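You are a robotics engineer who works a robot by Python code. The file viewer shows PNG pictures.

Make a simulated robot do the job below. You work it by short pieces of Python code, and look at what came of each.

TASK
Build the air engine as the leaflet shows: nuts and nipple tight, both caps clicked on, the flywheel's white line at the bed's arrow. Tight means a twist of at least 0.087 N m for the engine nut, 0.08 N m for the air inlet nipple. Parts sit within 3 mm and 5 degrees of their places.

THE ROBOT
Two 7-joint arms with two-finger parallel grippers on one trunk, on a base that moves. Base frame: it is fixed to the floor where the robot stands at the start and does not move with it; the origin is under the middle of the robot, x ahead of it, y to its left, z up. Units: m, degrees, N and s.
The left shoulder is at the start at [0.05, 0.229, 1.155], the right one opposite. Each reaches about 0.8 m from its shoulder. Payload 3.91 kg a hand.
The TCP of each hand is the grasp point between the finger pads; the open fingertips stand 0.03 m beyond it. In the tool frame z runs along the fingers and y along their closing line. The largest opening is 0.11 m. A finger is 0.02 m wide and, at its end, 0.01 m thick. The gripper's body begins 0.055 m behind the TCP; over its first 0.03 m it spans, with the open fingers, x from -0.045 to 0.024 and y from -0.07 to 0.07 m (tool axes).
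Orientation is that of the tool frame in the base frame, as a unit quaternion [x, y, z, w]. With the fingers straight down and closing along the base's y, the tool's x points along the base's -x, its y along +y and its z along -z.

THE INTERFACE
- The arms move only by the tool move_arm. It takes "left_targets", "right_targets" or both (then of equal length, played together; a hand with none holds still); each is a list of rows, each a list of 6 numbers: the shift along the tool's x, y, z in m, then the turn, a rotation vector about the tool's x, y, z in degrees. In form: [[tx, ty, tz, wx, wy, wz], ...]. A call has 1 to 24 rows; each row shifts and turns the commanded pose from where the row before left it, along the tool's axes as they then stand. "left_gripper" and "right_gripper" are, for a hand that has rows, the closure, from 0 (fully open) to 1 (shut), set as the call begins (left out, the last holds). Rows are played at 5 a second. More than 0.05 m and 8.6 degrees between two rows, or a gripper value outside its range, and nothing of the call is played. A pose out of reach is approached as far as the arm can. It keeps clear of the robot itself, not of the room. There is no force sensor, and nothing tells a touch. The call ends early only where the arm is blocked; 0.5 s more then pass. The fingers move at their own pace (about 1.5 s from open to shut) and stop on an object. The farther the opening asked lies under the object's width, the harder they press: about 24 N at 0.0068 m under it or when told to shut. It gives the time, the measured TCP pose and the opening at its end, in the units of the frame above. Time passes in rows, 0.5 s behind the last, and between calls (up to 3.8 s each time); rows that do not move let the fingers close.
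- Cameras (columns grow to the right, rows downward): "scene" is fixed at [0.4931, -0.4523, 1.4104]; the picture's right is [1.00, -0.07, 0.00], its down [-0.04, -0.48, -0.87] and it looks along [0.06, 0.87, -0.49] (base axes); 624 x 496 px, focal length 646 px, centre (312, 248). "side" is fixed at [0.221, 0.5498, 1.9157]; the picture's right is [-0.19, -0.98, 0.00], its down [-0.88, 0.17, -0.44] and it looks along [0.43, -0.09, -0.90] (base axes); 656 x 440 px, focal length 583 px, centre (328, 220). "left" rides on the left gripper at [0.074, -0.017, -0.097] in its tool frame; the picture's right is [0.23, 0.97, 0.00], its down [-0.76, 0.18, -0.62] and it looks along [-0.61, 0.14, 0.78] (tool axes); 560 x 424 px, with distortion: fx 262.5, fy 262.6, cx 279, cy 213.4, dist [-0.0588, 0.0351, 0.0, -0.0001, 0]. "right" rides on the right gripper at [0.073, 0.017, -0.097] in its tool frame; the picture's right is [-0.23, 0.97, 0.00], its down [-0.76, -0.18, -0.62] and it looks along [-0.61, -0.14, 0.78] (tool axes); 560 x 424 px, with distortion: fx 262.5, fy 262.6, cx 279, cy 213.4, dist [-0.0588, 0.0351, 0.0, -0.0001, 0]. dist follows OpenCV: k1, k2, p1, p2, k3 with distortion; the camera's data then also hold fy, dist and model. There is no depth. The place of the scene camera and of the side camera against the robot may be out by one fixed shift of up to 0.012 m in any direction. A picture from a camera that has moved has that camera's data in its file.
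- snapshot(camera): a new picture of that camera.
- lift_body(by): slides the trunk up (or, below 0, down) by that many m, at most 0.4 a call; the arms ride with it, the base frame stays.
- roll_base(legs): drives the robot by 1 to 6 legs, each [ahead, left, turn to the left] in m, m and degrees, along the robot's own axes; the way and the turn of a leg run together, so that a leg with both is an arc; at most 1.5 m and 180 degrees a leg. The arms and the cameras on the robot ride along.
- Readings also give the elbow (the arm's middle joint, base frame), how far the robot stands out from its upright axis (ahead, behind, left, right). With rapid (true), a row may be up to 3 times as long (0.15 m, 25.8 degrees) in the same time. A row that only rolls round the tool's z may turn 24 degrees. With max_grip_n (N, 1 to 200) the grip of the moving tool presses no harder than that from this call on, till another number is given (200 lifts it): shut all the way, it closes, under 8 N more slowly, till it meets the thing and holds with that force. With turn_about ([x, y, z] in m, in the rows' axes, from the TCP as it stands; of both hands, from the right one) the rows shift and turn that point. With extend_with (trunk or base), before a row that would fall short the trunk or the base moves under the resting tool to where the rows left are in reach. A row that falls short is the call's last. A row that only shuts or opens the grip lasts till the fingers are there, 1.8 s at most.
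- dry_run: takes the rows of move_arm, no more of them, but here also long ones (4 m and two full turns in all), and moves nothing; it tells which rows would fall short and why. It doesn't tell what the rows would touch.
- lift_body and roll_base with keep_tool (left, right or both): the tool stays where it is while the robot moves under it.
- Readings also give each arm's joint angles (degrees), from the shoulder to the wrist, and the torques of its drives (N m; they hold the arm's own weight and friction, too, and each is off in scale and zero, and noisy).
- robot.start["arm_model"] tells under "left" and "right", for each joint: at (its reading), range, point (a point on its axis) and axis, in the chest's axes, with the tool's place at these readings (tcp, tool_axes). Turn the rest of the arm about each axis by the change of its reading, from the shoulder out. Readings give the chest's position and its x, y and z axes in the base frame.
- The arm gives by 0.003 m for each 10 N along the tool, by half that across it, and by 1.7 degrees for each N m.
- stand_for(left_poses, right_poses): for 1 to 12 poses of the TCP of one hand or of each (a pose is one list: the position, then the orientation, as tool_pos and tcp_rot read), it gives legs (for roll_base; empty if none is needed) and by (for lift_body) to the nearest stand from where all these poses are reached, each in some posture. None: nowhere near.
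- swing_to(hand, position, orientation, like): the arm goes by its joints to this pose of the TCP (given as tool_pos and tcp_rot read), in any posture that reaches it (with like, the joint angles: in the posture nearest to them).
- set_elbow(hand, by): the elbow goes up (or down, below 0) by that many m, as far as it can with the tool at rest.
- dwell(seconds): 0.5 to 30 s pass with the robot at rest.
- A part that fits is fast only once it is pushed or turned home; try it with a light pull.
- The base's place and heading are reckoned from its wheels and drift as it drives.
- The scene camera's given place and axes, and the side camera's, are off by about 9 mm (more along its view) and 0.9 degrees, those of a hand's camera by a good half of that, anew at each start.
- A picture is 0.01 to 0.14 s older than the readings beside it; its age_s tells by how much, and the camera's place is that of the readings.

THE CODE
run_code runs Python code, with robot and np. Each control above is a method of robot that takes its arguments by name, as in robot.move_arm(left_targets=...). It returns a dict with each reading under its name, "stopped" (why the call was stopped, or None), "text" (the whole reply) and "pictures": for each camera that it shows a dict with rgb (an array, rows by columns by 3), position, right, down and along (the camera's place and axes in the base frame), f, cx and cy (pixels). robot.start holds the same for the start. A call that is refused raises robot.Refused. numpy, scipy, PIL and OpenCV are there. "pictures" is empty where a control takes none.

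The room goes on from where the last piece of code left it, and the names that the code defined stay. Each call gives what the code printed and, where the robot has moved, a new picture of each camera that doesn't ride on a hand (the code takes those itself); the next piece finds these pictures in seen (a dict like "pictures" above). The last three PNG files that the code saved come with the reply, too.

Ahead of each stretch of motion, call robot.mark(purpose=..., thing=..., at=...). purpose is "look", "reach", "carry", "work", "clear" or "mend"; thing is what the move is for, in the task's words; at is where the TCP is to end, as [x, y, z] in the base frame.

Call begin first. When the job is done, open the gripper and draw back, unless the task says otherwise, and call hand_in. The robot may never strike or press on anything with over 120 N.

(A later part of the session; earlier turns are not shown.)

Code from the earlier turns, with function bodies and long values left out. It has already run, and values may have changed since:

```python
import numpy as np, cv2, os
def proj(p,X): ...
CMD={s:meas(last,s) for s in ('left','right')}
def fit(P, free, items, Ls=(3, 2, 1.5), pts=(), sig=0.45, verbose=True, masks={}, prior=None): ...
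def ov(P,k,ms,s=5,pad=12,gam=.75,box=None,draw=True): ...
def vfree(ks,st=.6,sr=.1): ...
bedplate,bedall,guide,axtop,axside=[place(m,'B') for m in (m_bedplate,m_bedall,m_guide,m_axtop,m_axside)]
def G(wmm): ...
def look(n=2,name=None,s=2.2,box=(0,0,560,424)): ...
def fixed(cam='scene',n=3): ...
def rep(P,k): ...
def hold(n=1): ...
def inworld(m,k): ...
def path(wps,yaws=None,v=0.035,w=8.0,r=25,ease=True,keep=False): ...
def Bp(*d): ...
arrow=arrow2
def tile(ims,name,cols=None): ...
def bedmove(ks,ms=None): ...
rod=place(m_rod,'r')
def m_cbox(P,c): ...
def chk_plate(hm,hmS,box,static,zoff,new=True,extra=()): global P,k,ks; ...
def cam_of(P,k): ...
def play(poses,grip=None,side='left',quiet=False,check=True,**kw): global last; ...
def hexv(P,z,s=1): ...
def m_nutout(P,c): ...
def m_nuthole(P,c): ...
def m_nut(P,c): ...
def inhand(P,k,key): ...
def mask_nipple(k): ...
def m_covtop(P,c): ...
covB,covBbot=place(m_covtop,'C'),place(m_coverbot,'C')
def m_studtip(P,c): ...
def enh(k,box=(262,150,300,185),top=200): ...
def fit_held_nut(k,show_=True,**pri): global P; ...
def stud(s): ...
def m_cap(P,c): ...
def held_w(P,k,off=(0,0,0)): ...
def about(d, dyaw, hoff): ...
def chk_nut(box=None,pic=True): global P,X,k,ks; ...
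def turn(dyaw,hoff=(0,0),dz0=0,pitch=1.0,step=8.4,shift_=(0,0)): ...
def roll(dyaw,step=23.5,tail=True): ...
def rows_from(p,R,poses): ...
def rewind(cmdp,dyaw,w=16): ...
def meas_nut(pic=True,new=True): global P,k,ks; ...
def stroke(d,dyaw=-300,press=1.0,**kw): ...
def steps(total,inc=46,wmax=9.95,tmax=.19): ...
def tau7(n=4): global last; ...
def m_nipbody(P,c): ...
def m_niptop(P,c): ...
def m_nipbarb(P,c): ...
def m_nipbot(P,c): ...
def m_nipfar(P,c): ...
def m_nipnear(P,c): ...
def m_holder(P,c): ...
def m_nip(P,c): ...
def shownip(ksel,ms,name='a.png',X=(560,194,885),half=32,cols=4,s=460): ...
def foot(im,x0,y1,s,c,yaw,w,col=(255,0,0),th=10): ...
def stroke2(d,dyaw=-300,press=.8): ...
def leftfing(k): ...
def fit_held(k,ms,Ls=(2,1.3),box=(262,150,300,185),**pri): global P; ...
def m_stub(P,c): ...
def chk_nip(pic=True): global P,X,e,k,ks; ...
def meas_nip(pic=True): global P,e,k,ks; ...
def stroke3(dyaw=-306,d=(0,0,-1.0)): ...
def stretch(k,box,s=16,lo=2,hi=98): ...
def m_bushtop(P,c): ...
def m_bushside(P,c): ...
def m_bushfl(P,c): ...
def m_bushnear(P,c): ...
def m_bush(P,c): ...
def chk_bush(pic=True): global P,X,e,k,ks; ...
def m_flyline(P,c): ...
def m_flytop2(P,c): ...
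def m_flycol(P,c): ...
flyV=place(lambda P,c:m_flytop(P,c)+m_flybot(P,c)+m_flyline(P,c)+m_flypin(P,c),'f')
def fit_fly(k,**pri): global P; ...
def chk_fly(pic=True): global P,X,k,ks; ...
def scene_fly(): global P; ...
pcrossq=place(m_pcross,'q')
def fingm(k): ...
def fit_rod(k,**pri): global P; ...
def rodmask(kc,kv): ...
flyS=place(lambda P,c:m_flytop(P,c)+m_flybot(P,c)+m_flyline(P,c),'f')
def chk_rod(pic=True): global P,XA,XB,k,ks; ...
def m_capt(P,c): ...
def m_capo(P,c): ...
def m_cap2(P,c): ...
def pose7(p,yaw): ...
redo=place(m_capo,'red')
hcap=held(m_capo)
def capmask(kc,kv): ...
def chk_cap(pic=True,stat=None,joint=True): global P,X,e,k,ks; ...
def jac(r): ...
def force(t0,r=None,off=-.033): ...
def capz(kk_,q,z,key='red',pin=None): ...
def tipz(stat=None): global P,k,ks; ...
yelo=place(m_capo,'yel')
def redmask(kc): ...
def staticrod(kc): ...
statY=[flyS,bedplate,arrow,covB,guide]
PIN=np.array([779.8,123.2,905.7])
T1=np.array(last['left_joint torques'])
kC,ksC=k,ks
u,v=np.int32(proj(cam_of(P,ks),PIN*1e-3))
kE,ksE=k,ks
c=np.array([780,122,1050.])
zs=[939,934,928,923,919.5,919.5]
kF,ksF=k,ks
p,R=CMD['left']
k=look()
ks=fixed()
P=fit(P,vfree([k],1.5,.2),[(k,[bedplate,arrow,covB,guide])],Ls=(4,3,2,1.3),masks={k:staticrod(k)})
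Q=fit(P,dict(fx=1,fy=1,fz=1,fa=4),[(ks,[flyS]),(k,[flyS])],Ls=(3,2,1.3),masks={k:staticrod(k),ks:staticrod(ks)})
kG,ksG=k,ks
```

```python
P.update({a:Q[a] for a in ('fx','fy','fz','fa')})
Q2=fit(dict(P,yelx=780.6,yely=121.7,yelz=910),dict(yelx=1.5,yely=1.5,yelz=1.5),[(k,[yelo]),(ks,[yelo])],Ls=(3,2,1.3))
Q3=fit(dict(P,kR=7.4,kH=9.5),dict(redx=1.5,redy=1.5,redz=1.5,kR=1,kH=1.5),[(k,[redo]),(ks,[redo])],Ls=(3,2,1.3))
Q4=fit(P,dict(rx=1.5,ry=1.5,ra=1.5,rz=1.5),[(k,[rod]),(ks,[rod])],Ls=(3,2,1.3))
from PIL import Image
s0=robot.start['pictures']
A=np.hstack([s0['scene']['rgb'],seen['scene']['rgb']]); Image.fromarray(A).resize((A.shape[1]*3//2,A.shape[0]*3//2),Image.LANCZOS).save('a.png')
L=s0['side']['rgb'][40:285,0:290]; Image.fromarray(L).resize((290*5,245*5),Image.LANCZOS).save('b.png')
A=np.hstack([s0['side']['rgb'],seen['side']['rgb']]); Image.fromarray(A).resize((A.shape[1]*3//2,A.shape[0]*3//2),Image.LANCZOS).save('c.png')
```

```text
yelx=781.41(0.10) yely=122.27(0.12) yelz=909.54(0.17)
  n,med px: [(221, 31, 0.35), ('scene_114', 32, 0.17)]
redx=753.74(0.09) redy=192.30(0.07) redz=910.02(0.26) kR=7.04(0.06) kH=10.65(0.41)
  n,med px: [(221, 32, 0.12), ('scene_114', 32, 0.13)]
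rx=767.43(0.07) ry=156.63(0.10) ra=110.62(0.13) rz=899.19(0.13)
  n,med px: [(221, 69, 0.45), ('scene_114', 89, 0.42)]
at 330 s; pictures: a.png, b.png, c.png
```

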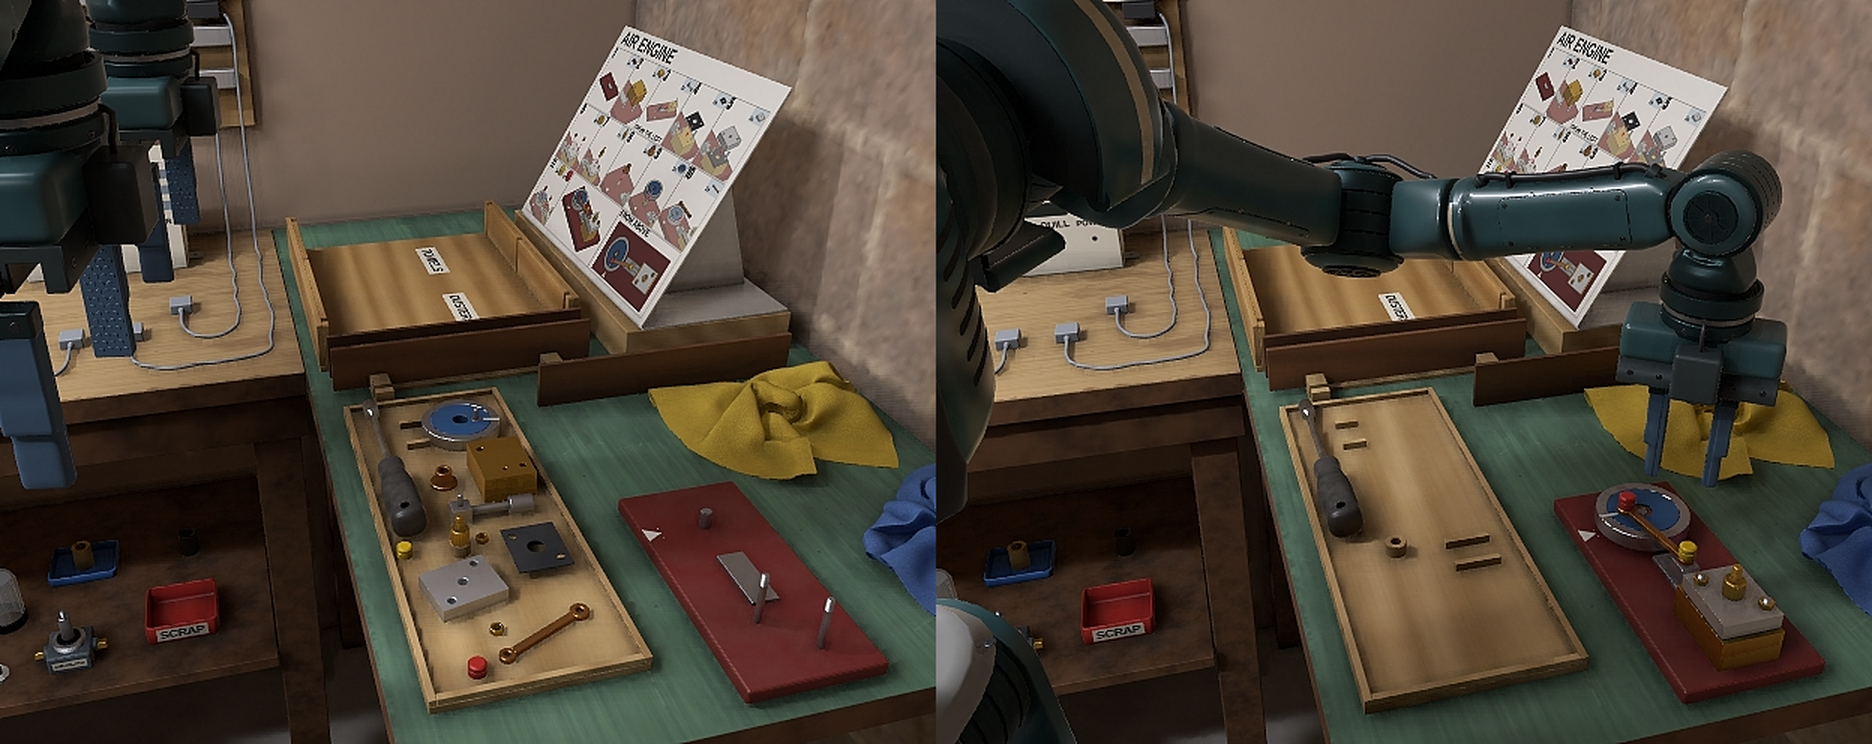

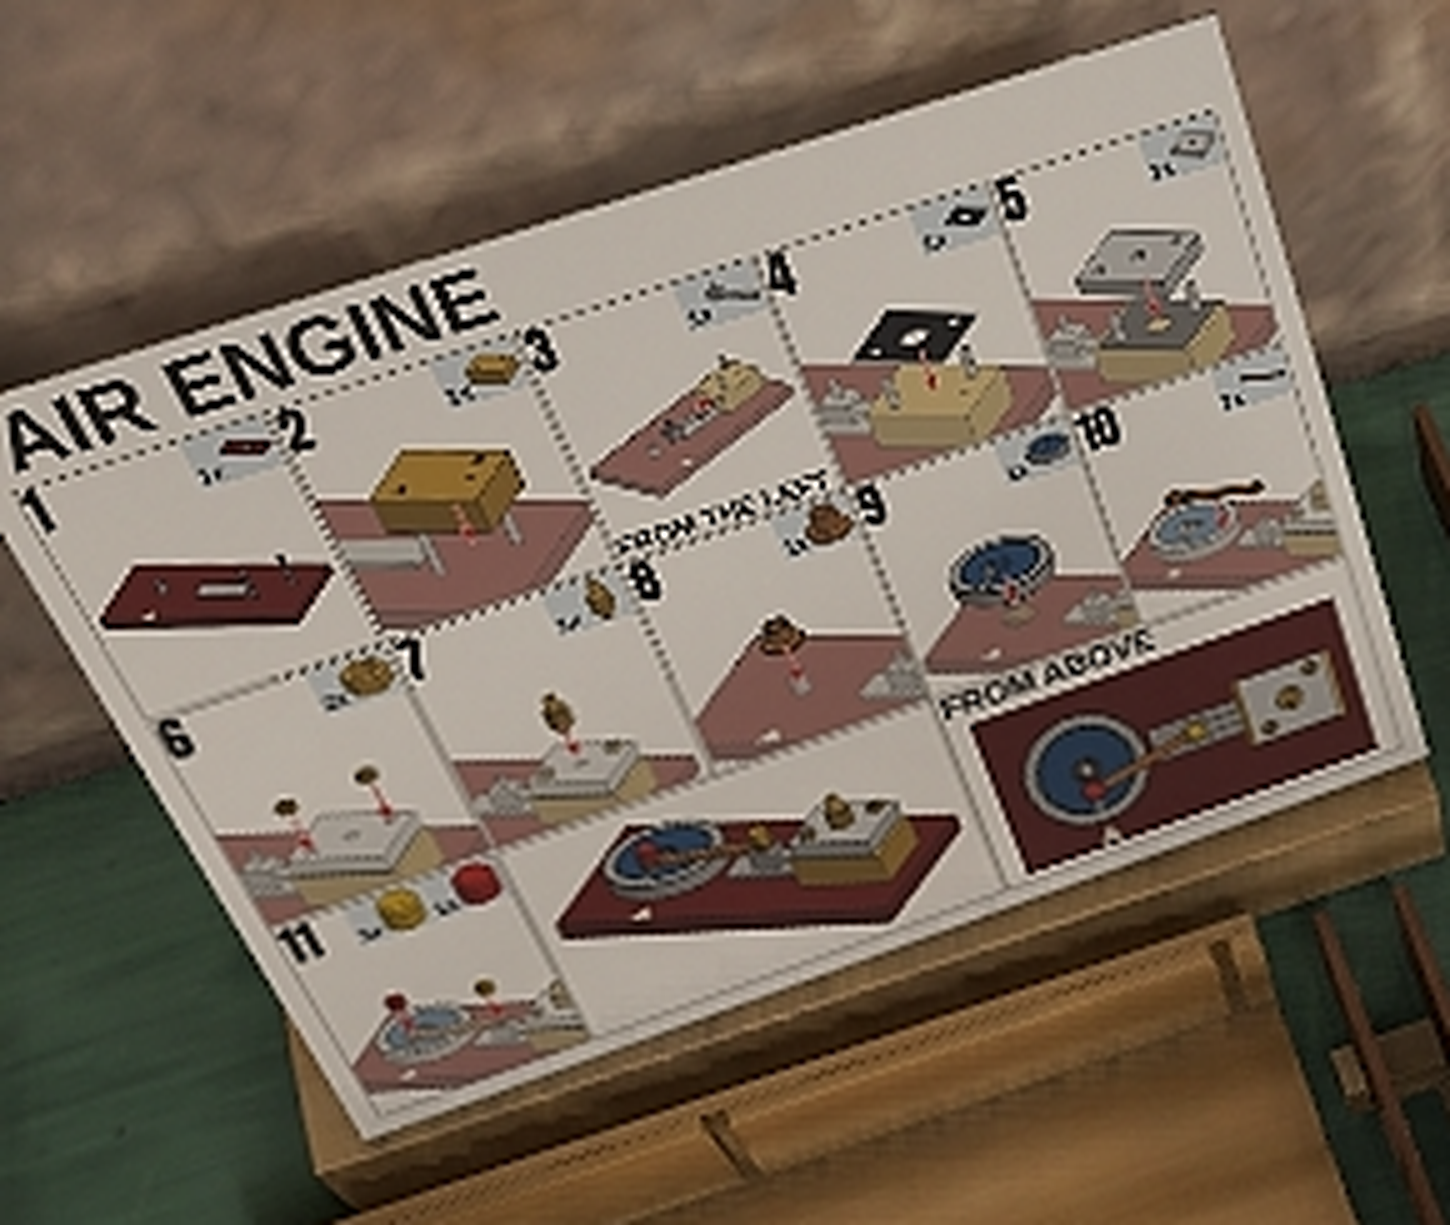

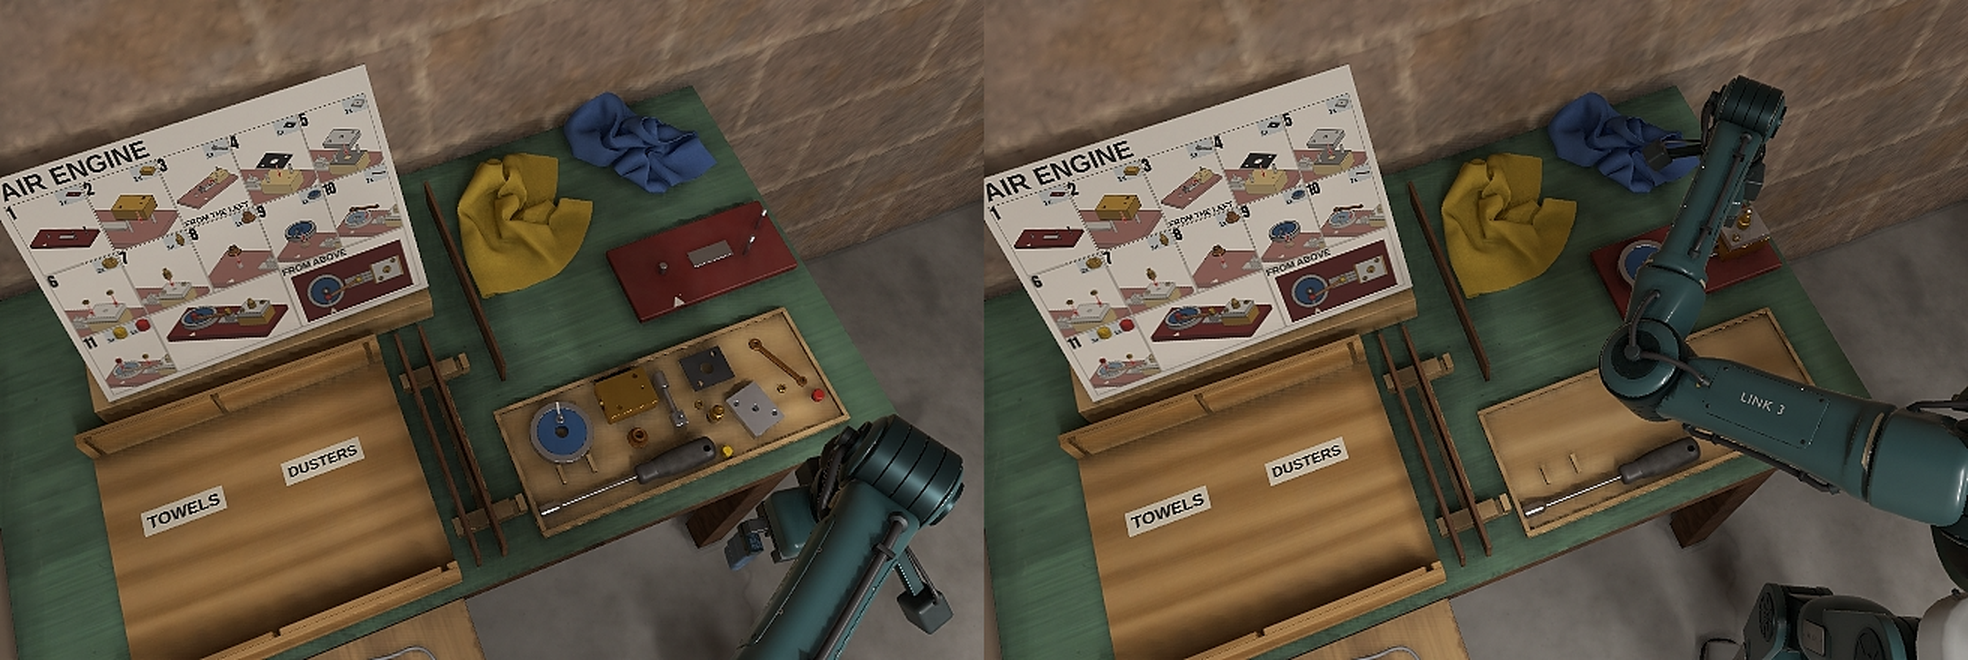

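```python
robot.mark(purpose='clear',thing='air engine',at=[0.67,0.13,1.08])
play(path([(760,135,1045),(670,130,1080)],v=0.035,r=35),grip=0)
ks=fixed(); k=look()
print(bedmove(ks))
Q=fit(P,dict(fx=1,fy=1,fz=1,fa=4),[(ks,[flyS])],Ls=(3,2,1.3),masks={ks:staticrod(ks)})
u,v=np.int32(proj(cam_of(P,ks),PIN*1e-3))
tile([ov(P,a,[rod],s=10,box=(u-65,v-55,u+25,v+25),gam=.7) for a in (ksC,ks)],'b.png')
S=seen['side']['rgb'] if False else robot.snapshot(camera='side')['pictures']['side']['rgb']
Image.fromarray(S[120:230,395:545]).resize((1200,880),Image.LANCZOS).save('c.png')
```

```text
1207499214), 'v166_3': np.float64(0.01659403320448714), 'v166_4': np.float64(0.01692898003241577), 'v166_5': np.float64(0.11040923994538057), 'v167_0': np.float64(0.42239192267372483), 'v167_1': np.float64(-0.1127730622105561), 'v167_2': np.float64(0.17049639976176814), 'v167_3': np.float64(0.0663685988800309), 'v167_4': np.float64(0.029219195496221033), 'v167_5': np.float64(0.08518184258607948), 'v168_0': np.float64(0.7022530975481435), 'v168_1': np.float64(-0.24266433298499673), 'v168_2': np.float64(-0.11025767490592855), 'v168_3': np.float64(0.027590848422177298), 'v168_4': np.float64(0.014269977266011815), 'v168_5': np.float64(0.14133891192558803), 'v169_0': np.float64(1.5072987810988965), 'v169_1': np.float64(-1.1092864846347463), 'v169_2': np.float64(-1.0332671899415975), 'v169_3': np.float64(0.06938967641132049), 'v169_4': np.float64(-0.08371295200097337), 'v169_5': np.float64(0.1613189874141348), 'yelx': np.float64(507.1978901912274), 'yely': np.float64(190.09111813159868), 'yelz': np.float64(876.105219913262), 'yela': 0, 'kH': np.float64(8.848333327924866), 'kR': np.float64(6.684381656390757), 'kt': np.float64(5.169539597520972), 'v170_0': np.float64(0.8017019745353208), 'v170_1': np.float64(-0.44304474314811254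), 'v170_2': np.float64(0.7385607210526113), 'v170_3': np.float64(0.011565417652157706), 'v170_4': np.float64(0.03735003232509793), 'v170_5': np.float64(0.008306563261388731), 'v171_0': np.float64(1.7080771885752541), 'v171_1': np.float64(0.6394331269302655), 'v171_2': np.float64(0.6863421164253454), 'v171_3': np.float64(-0.040117013161180465), 'v171_4': np.float64(0.08798174920087147), 'v171_5': np.float64(0.012135642731153848), 'v174_0': np.float64(0.8541392093268528), 'v174_1': np.float64(0.05749327547467942), 'v174_2': np.float64(0.33955227178701064), 'v174_3': np.float64(0.023905764791251238), 'v174_4': np.float64(-0.1152149987900657), 'v174_5': np.float64(0.12411846798249185), 'v176_0': np.float64(0.11042333392631215), 'v176_1': np.float64(0.13754898076124614), 'v176_2': np.float64(-0.26951110679273477), 'v176_3': np.float64(0.01579763485193642), 'v176_4': np.float64(-0.12417625508560051), 'v176_5': np.float64(0.07259416666425283), 'v178_0': np.float64(1.1402002440787435), 'v178_1': np.float64(-0.11443412953810643), 'v178_2': np.float64(-0.3582234743693064), 'v178_3': np.float64(0.03707988955721713), 'v178_4': np.float64(-0.057534273101373996), 'v178_5': np.float64(0.1280091229653503), 'v180_0': np.float64(0.8975772772617893), 'v180_1': np.float64(0.13798363911366232), 'v180_2': np.float64(-0.2958804875974448), 'v180_3': np.float64(0.02594426389970629), 'v180_4': np.float64(-0.10174000453398686), 'v180_5': np.float64(0.13577774721557273), 'v182_0': np.float64(1.0163280179037986), 'v182_1': np.float64(-0.4151034791228102), 'v182_2': np.float64(0.08064698793400821), 'v182_3': np.float64(0.04151086934509142), 'v182_4': np.float64(-0.09103436016264631), 'v182_5': np.float64(0.10336097115438368), 'v184_0': np.float64(1.0526379360876714), 'v184_1': np.float64(-1.5439049716110724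), 'v184_2': np.float64(-0.23151500251123994), 'v184_3': np.float64(0.08106813379532632), 'v184_4': np.float64(-0.05169996787189109), 'v184_5': np.float64(0.0961138192672464), 'v190_0': np.float64(0.8326394648772084), 'v190_1': np.float64(-0.08273534354580722), 'v190_2': np.float64(-0.18617492566064983), 'v190_3': np.float64(0.06478045050897306), 'v190_4': np.float64(-0.05159419773751596), 'v190_5': np.float64(0.14209344809263463), 'v192_0': np.float64(0.3449984954024912), 'v192_1': np.float64(0.3827187338849505), 'v192_2': np.float64(-0.7763901274222741), 'v192_3': np.float64(0.03956501864130745), 'v192_4': np.float64(-0.12096567980986347), 'v192_5': np.float64(0.11223416811741593), 'v193_0': np.float64(1.2818433913273317), 'v193_1': np.float64(-0.4541738366259672), 'v193_2': np.float64(-0.668399761100195), 'v193_3': np.float64(0.07416320457195626), 'v193_4': np.float64(-0.08496367673937943), 'v193_5': np.float64(0.1258986132672464), 'v194_0': np.float64(0.7304549412170491), 'v194_1': np.float64(-0.5316693090858081), 'v194_2': np.float64(-0.10142296712697785), 'v194_3': np.float64(0.03918097825433821), 'v194_4': np.float64(-0.10086852426409655), 'v194_5': np.float64(0.05837029392793869), 'v195_0': np.float64(0.048825812622719615), 'v195_1': np.float64(-0.7152450517797304), 'v195_2': np.float64(0.10603795133165363), 'v195_3': np.float64(-0.001764348704277819), 'v195_4': np.float64(-0.08901989562464148), 'v195_5': np.float64(0.07753052846806396), 'v196_0': np.float64(0.2923167953559882), 'v196_1': np.float64(0.42465762191380735), 'v196_2': np.float64(1.3000916800403186), 'v196_3': np.float64(-0.031247975883318395), 'v196_4': np.float64(-0.008485301972528137), 'v196_5': np.float64(0.0640655104648644), 'v197_0': np.float64(1.5877775852715783), 'v197_1': np.float64(0.08335785935939909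), 'v197_2': np.float64(1.731923893689733), 'v197_3': np.float64(-0.02209931380128363), 'v197_4': np.float64(0.03788544045544801), 'v197_5': np.float64(0.04838552727144222), 'v199_0': np.float64(0.448157092791892), 'v199_1': np.float64(0.10209974827038665), 'v199_2': np.float64(0.6044176736132159), 'v199_3': np.float64(-0.009285634107651985), 'v199_4': np.float64(-0.0025466170736249917), 'v199_5': np.float64(0.053341090201856255), 'v203_0': np.float64(0.4169399315639775), 'v203_1': np.float64(-0.9475572010199208), 'v203_2': np.float64(0.19377294685417207), 'v203_3': np.float64(0.039816830433034626), 'v203_4': np.float64(-0.06246919725060854), 'v203_5': np.float64(0.10317708734413425), 'v205_0': np.float64(-0.29771865103832995), 'v205_1': np.float64(-1.0125769780702873), 'v205_2': np.float64(-0.848010048412636), 'v205_3': np.float64(0.026954057749808354), 'v205_4': np.float64(-0.07565515701468302), 'v205_5': np.float64(0.00034115147257210855), 'v207_0': np.float64(0.4277691657653327), 'v207_1': np.float64(-0.6970413222140274), 'v207_2': np.float64(-0.6866303285980494), 'v207_3': np.float64(0.009463019214242006), 'v207_4': np.float64(-0.046166040489723226), 'v207_5': np.float64(0.03197237934933503), 'v209_0': np.float64(0.0912742465343635), 'v209_1': np.float64(-0.5123086573450311), 'v209_2': np.float64(-0.9571432367985842), 'v209_3': np.float64(-0.015240999168723901), 'v209_4': np.float64(-0.06502492373096293), 'v209_5': np.float64(0.02112743948514321), 'v211_0': np.float64(0.17687114806179058), 'v211_1': np.float64(-0.4349620429628539), 'v211_2': np.float64(-0.5841155109556604), 'v211_3': np.float64(-0.012839043696000394), 'v211_4': np.float64(-0.04473645272109365), 'v211_5': np.float64(0.03741225048382002), 'v213_0': np.float64(0.21569414912558912), 'v213_1': np.float64(-0.3527138432741958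), 'v213_2': np.float64(-0.6010003227515692), 'v213_3': np.float64(0.010084827602369778), 'v213_4': np.float64(-0.05490000892973533), 'v213_5': np.float64(0.0501520055417717), 'v215_0': np.float64(0.1434015755670455), 'v215_1': np.float64(-1.0476708968545583), 'v215_2': np.float64(-0.5146968079984069), 'v215_3': np.float64(-0.015815824029179013), 'v215_4': np.float64(-0.05969701034073554), 'v215_5': np.float64(0.01873620940369103), 'v217_0': np.float64(0.4163384443613277), 'v217_1': np.float64(-0.5964236901746941), 'v217_2': np.float64(-0.9984006450258001), 'v217_3': np.float64(0.029002103610850028), 'v217_4': np.float64(-0.020825552222798666), 'v217_5': np.float64(-0.07095994069754735), 'v219_0': np.float64(0.517104021009775), 'v219_1': np.float64(-0.3365190807735571), 'v219_2': np.float64(-1.1872982902383116), 'v219_3': np.float64(0.02199237497191825), 'v219_4': np.float64(0.006440756947791452), 'v219_5': np.float64(0.060066587510492125), 'v221_0': np.float64(0.6738726713414598), 'v221_1': np.float64(-0.36673561477530897), 'v221_2': np.float64(0.05962238016711396), 'v221_3': np.float64(0.11570422510190899), 'v221_4': np.float64(-0.23663051441394348), 'v221_5': np.float64(0.006709930880351982)}
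fx=769.36(0.31) fy=194.05(0.70) fz=893.36(0.54) fa=-171.49(0.50)
  n,med px: [('scene_115', 102, 0.19)]
at 332 s; pictures: scene, side, b.png, c.png
```

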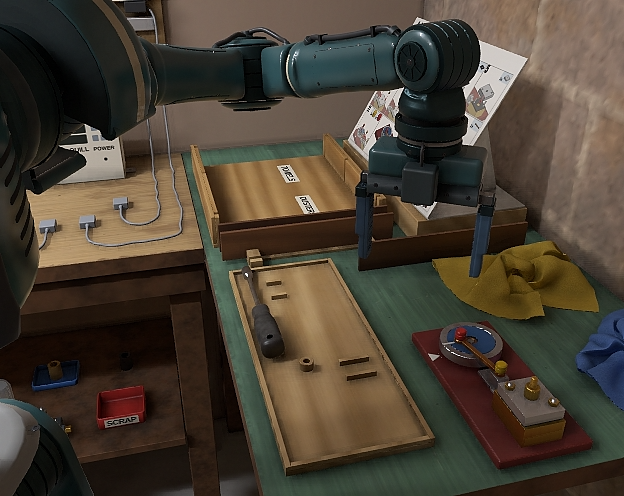

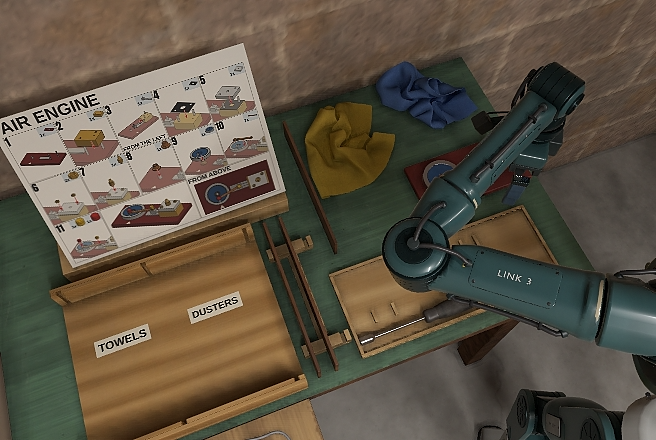

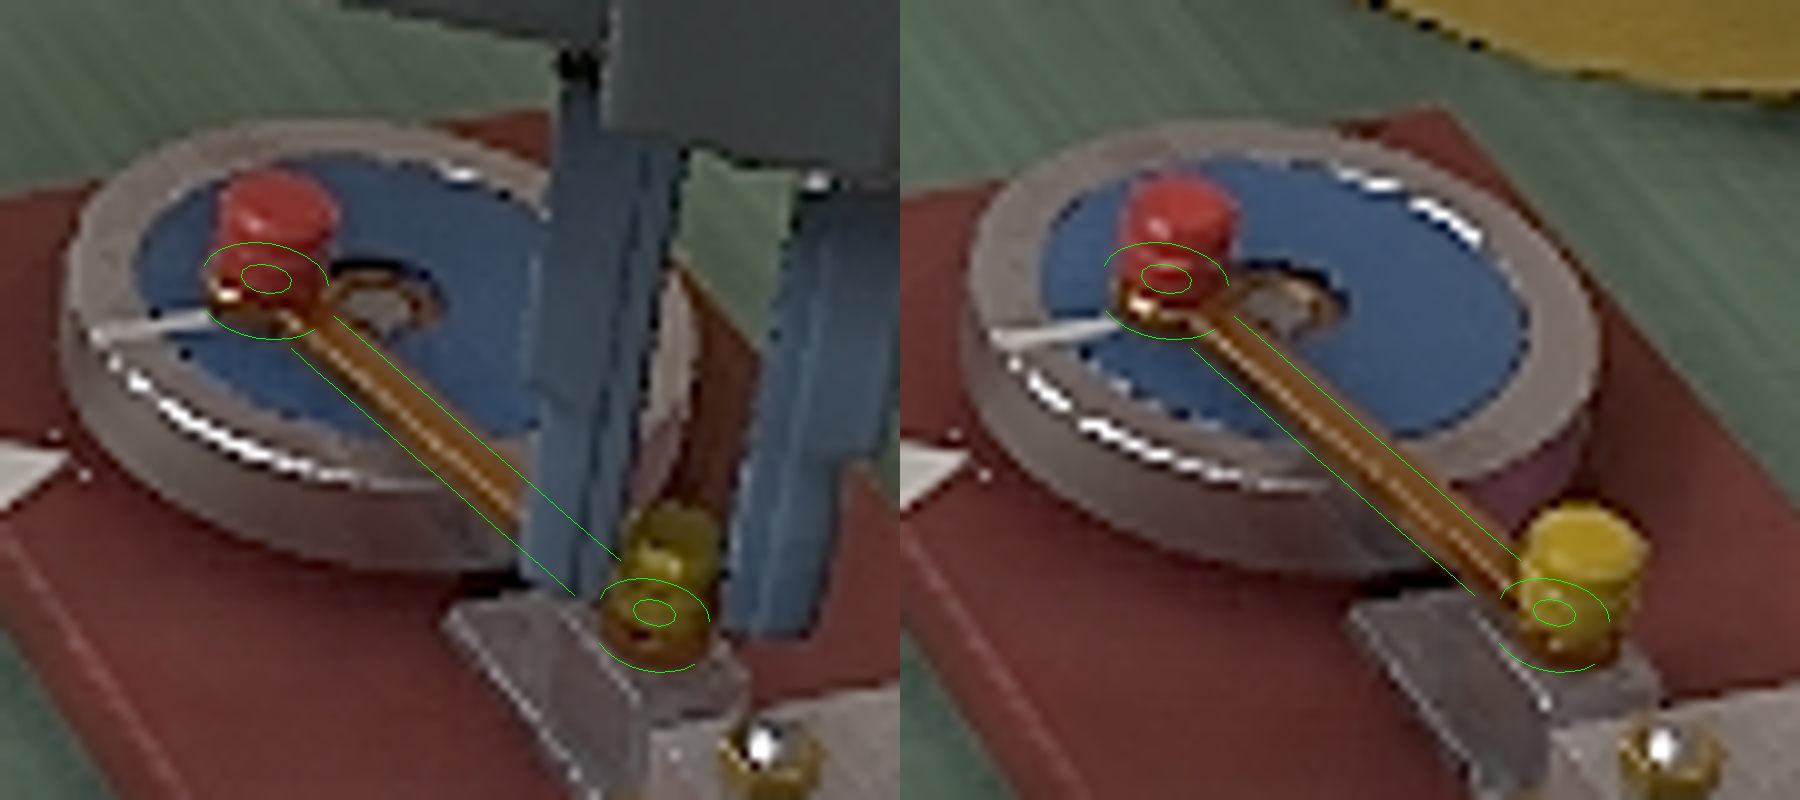

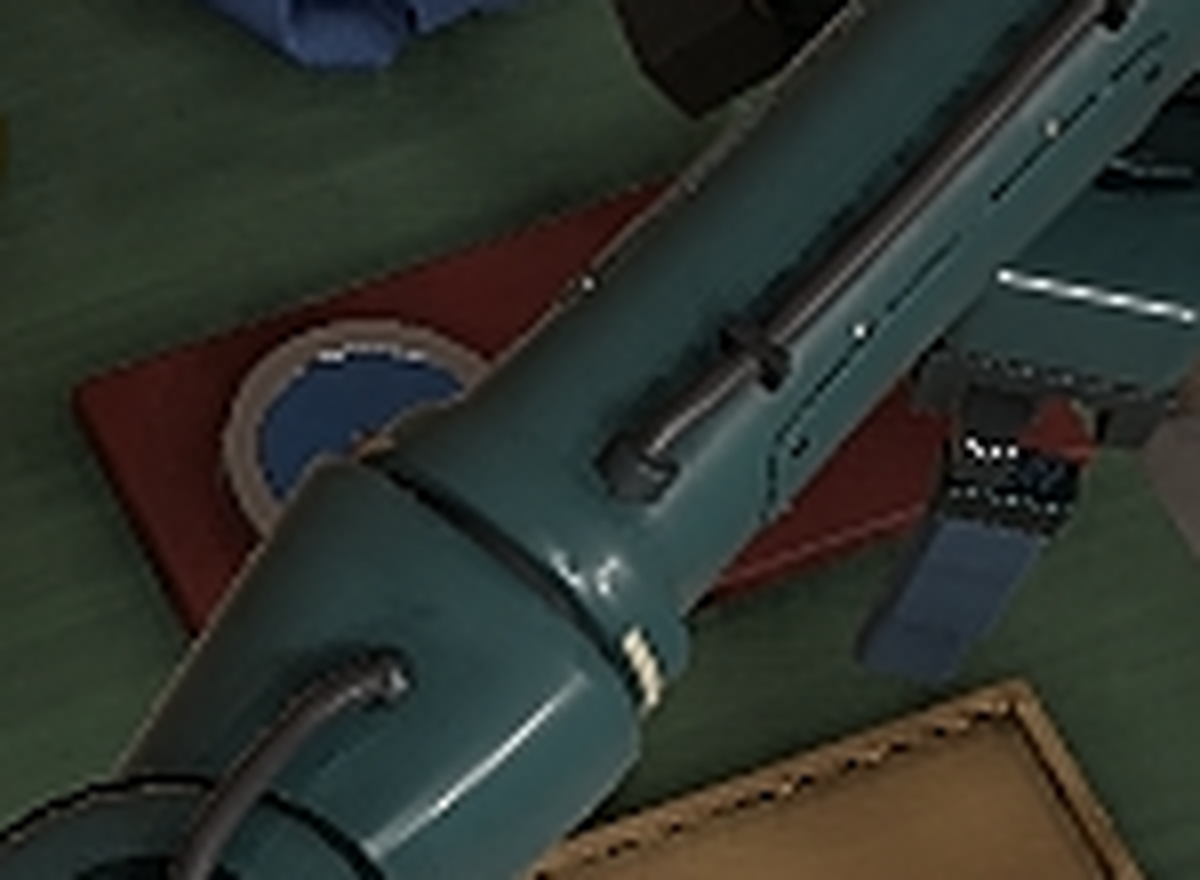

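```python
P=fit(P,vfree([k],1.5,.2),[(k,[bedplate,arrow,covB,guide])],Ls=(4,3,2,1.3),masks={k:staticrod(k)},verbose=False); rep(P,k)
Q2=fit(dict(P,yelx=781.2,yely=122.2,yelz=909.7,yelrx=0,yelry=0),dict(yelx=1.5,yely=1.5,yelz=1.5,yelrx=5,yelry=5),[(kG,[yelo]),(ksG,[yelo]),(ks,[yelo]),(k,[yelo])],Ls=(2,1.3))
Q2.update(yelrx=0,yelry=0)
def crop(q,w=28,s=10,m=[]):
    u,v=np.int32(proj(cam_of(Q2,q),np.array([781,122,900.])*1e-3)); return ov(Q2,q,m,s=s,box=(u-w,v-w,u+w,v+w),gam=.7)
tile([crop(q,m=[yelo,guide]) for q in (kG,k,ks)],'a.png'); tile([crop(q) for q in (kG,k,ks)],'b.png')
```

```text
view 222 tool [ 672.03  131.21 1080.71] yaw -115.89 tilt [-0.19  0.28] | -cmd [2.03 1.21 0.71] [-0.19  0.28  0.11] | raw [-0.9 -1.1 -0.1] read [-1.9 -1.2  0.6] fk [-1.3 -1.4 -0.7]
yelx=781.25(0.15) yely=122.18(0.17) yelz=909.63(0.12) yelrx=-0.22(1.77) yelry=-3.30(1.58)
  n,med px: [(221, 31, 0.32), ('scene_114', 32, 0.14), ('scene_115', 32, 0.2), (222, 32, 0.23)]
at 332 s; pictures: a.png, b.png
```

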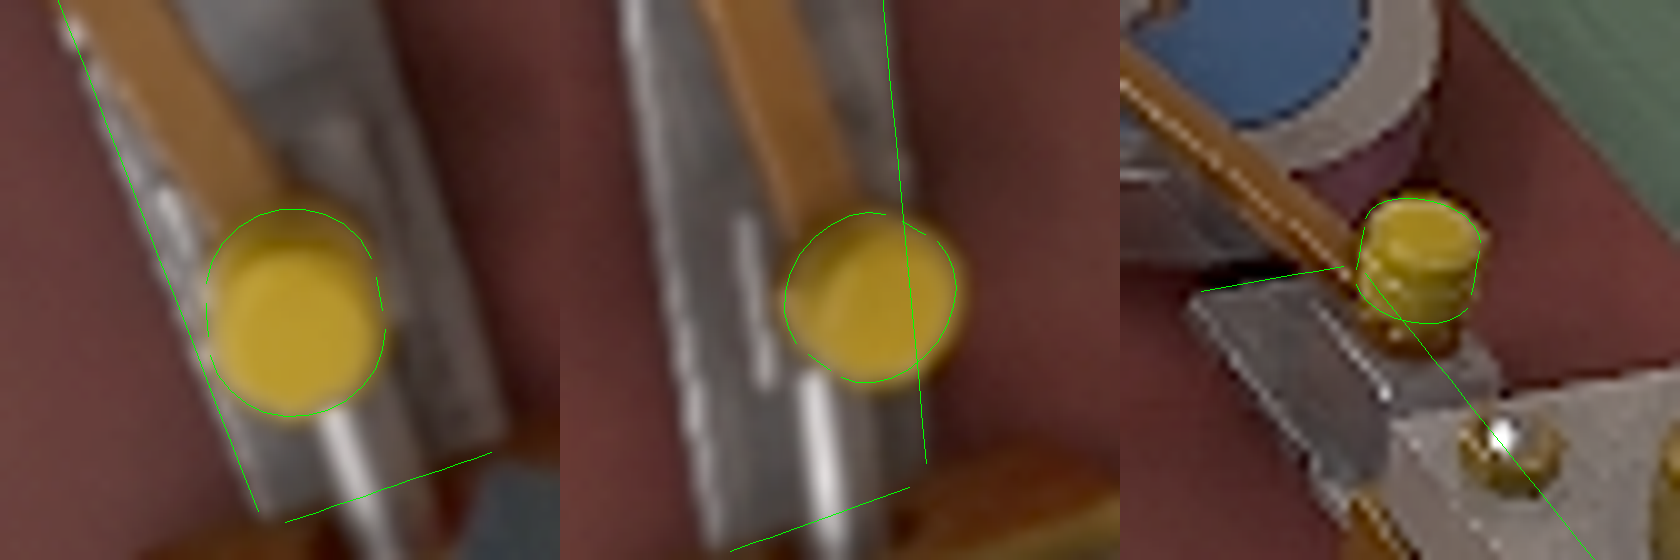

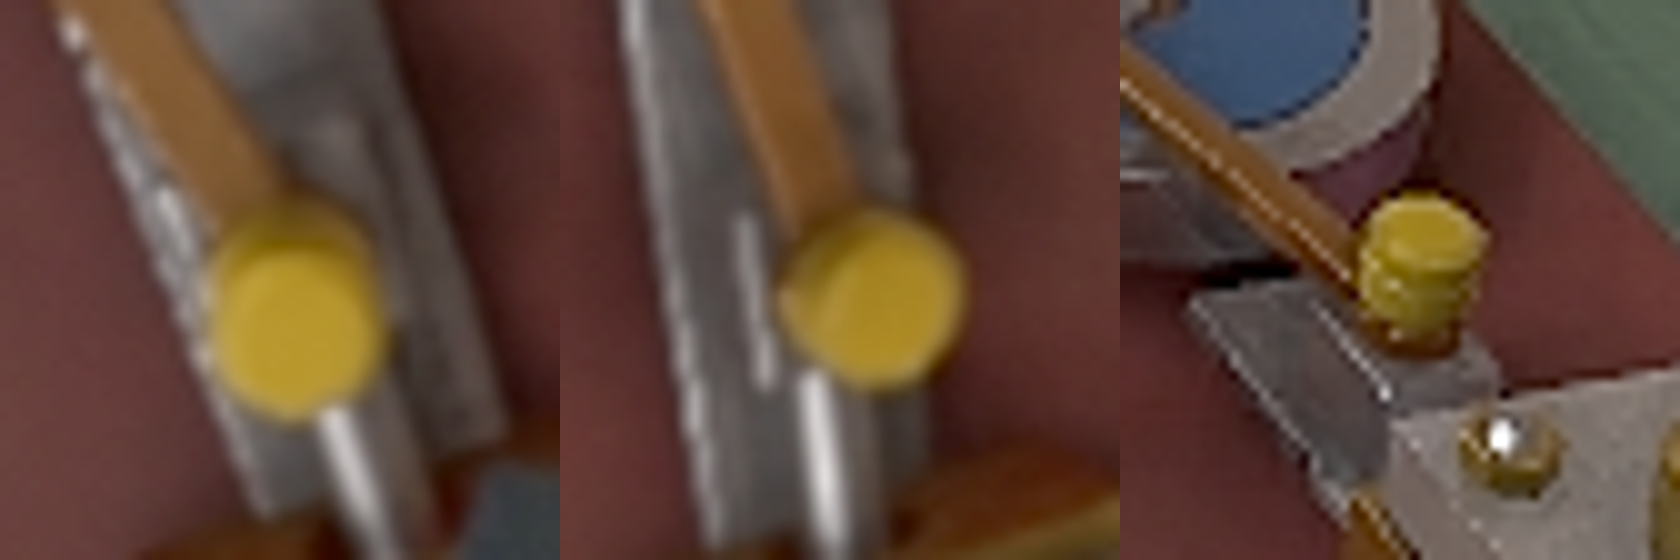

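Request:
hand_in()

```text
Handed in.
```

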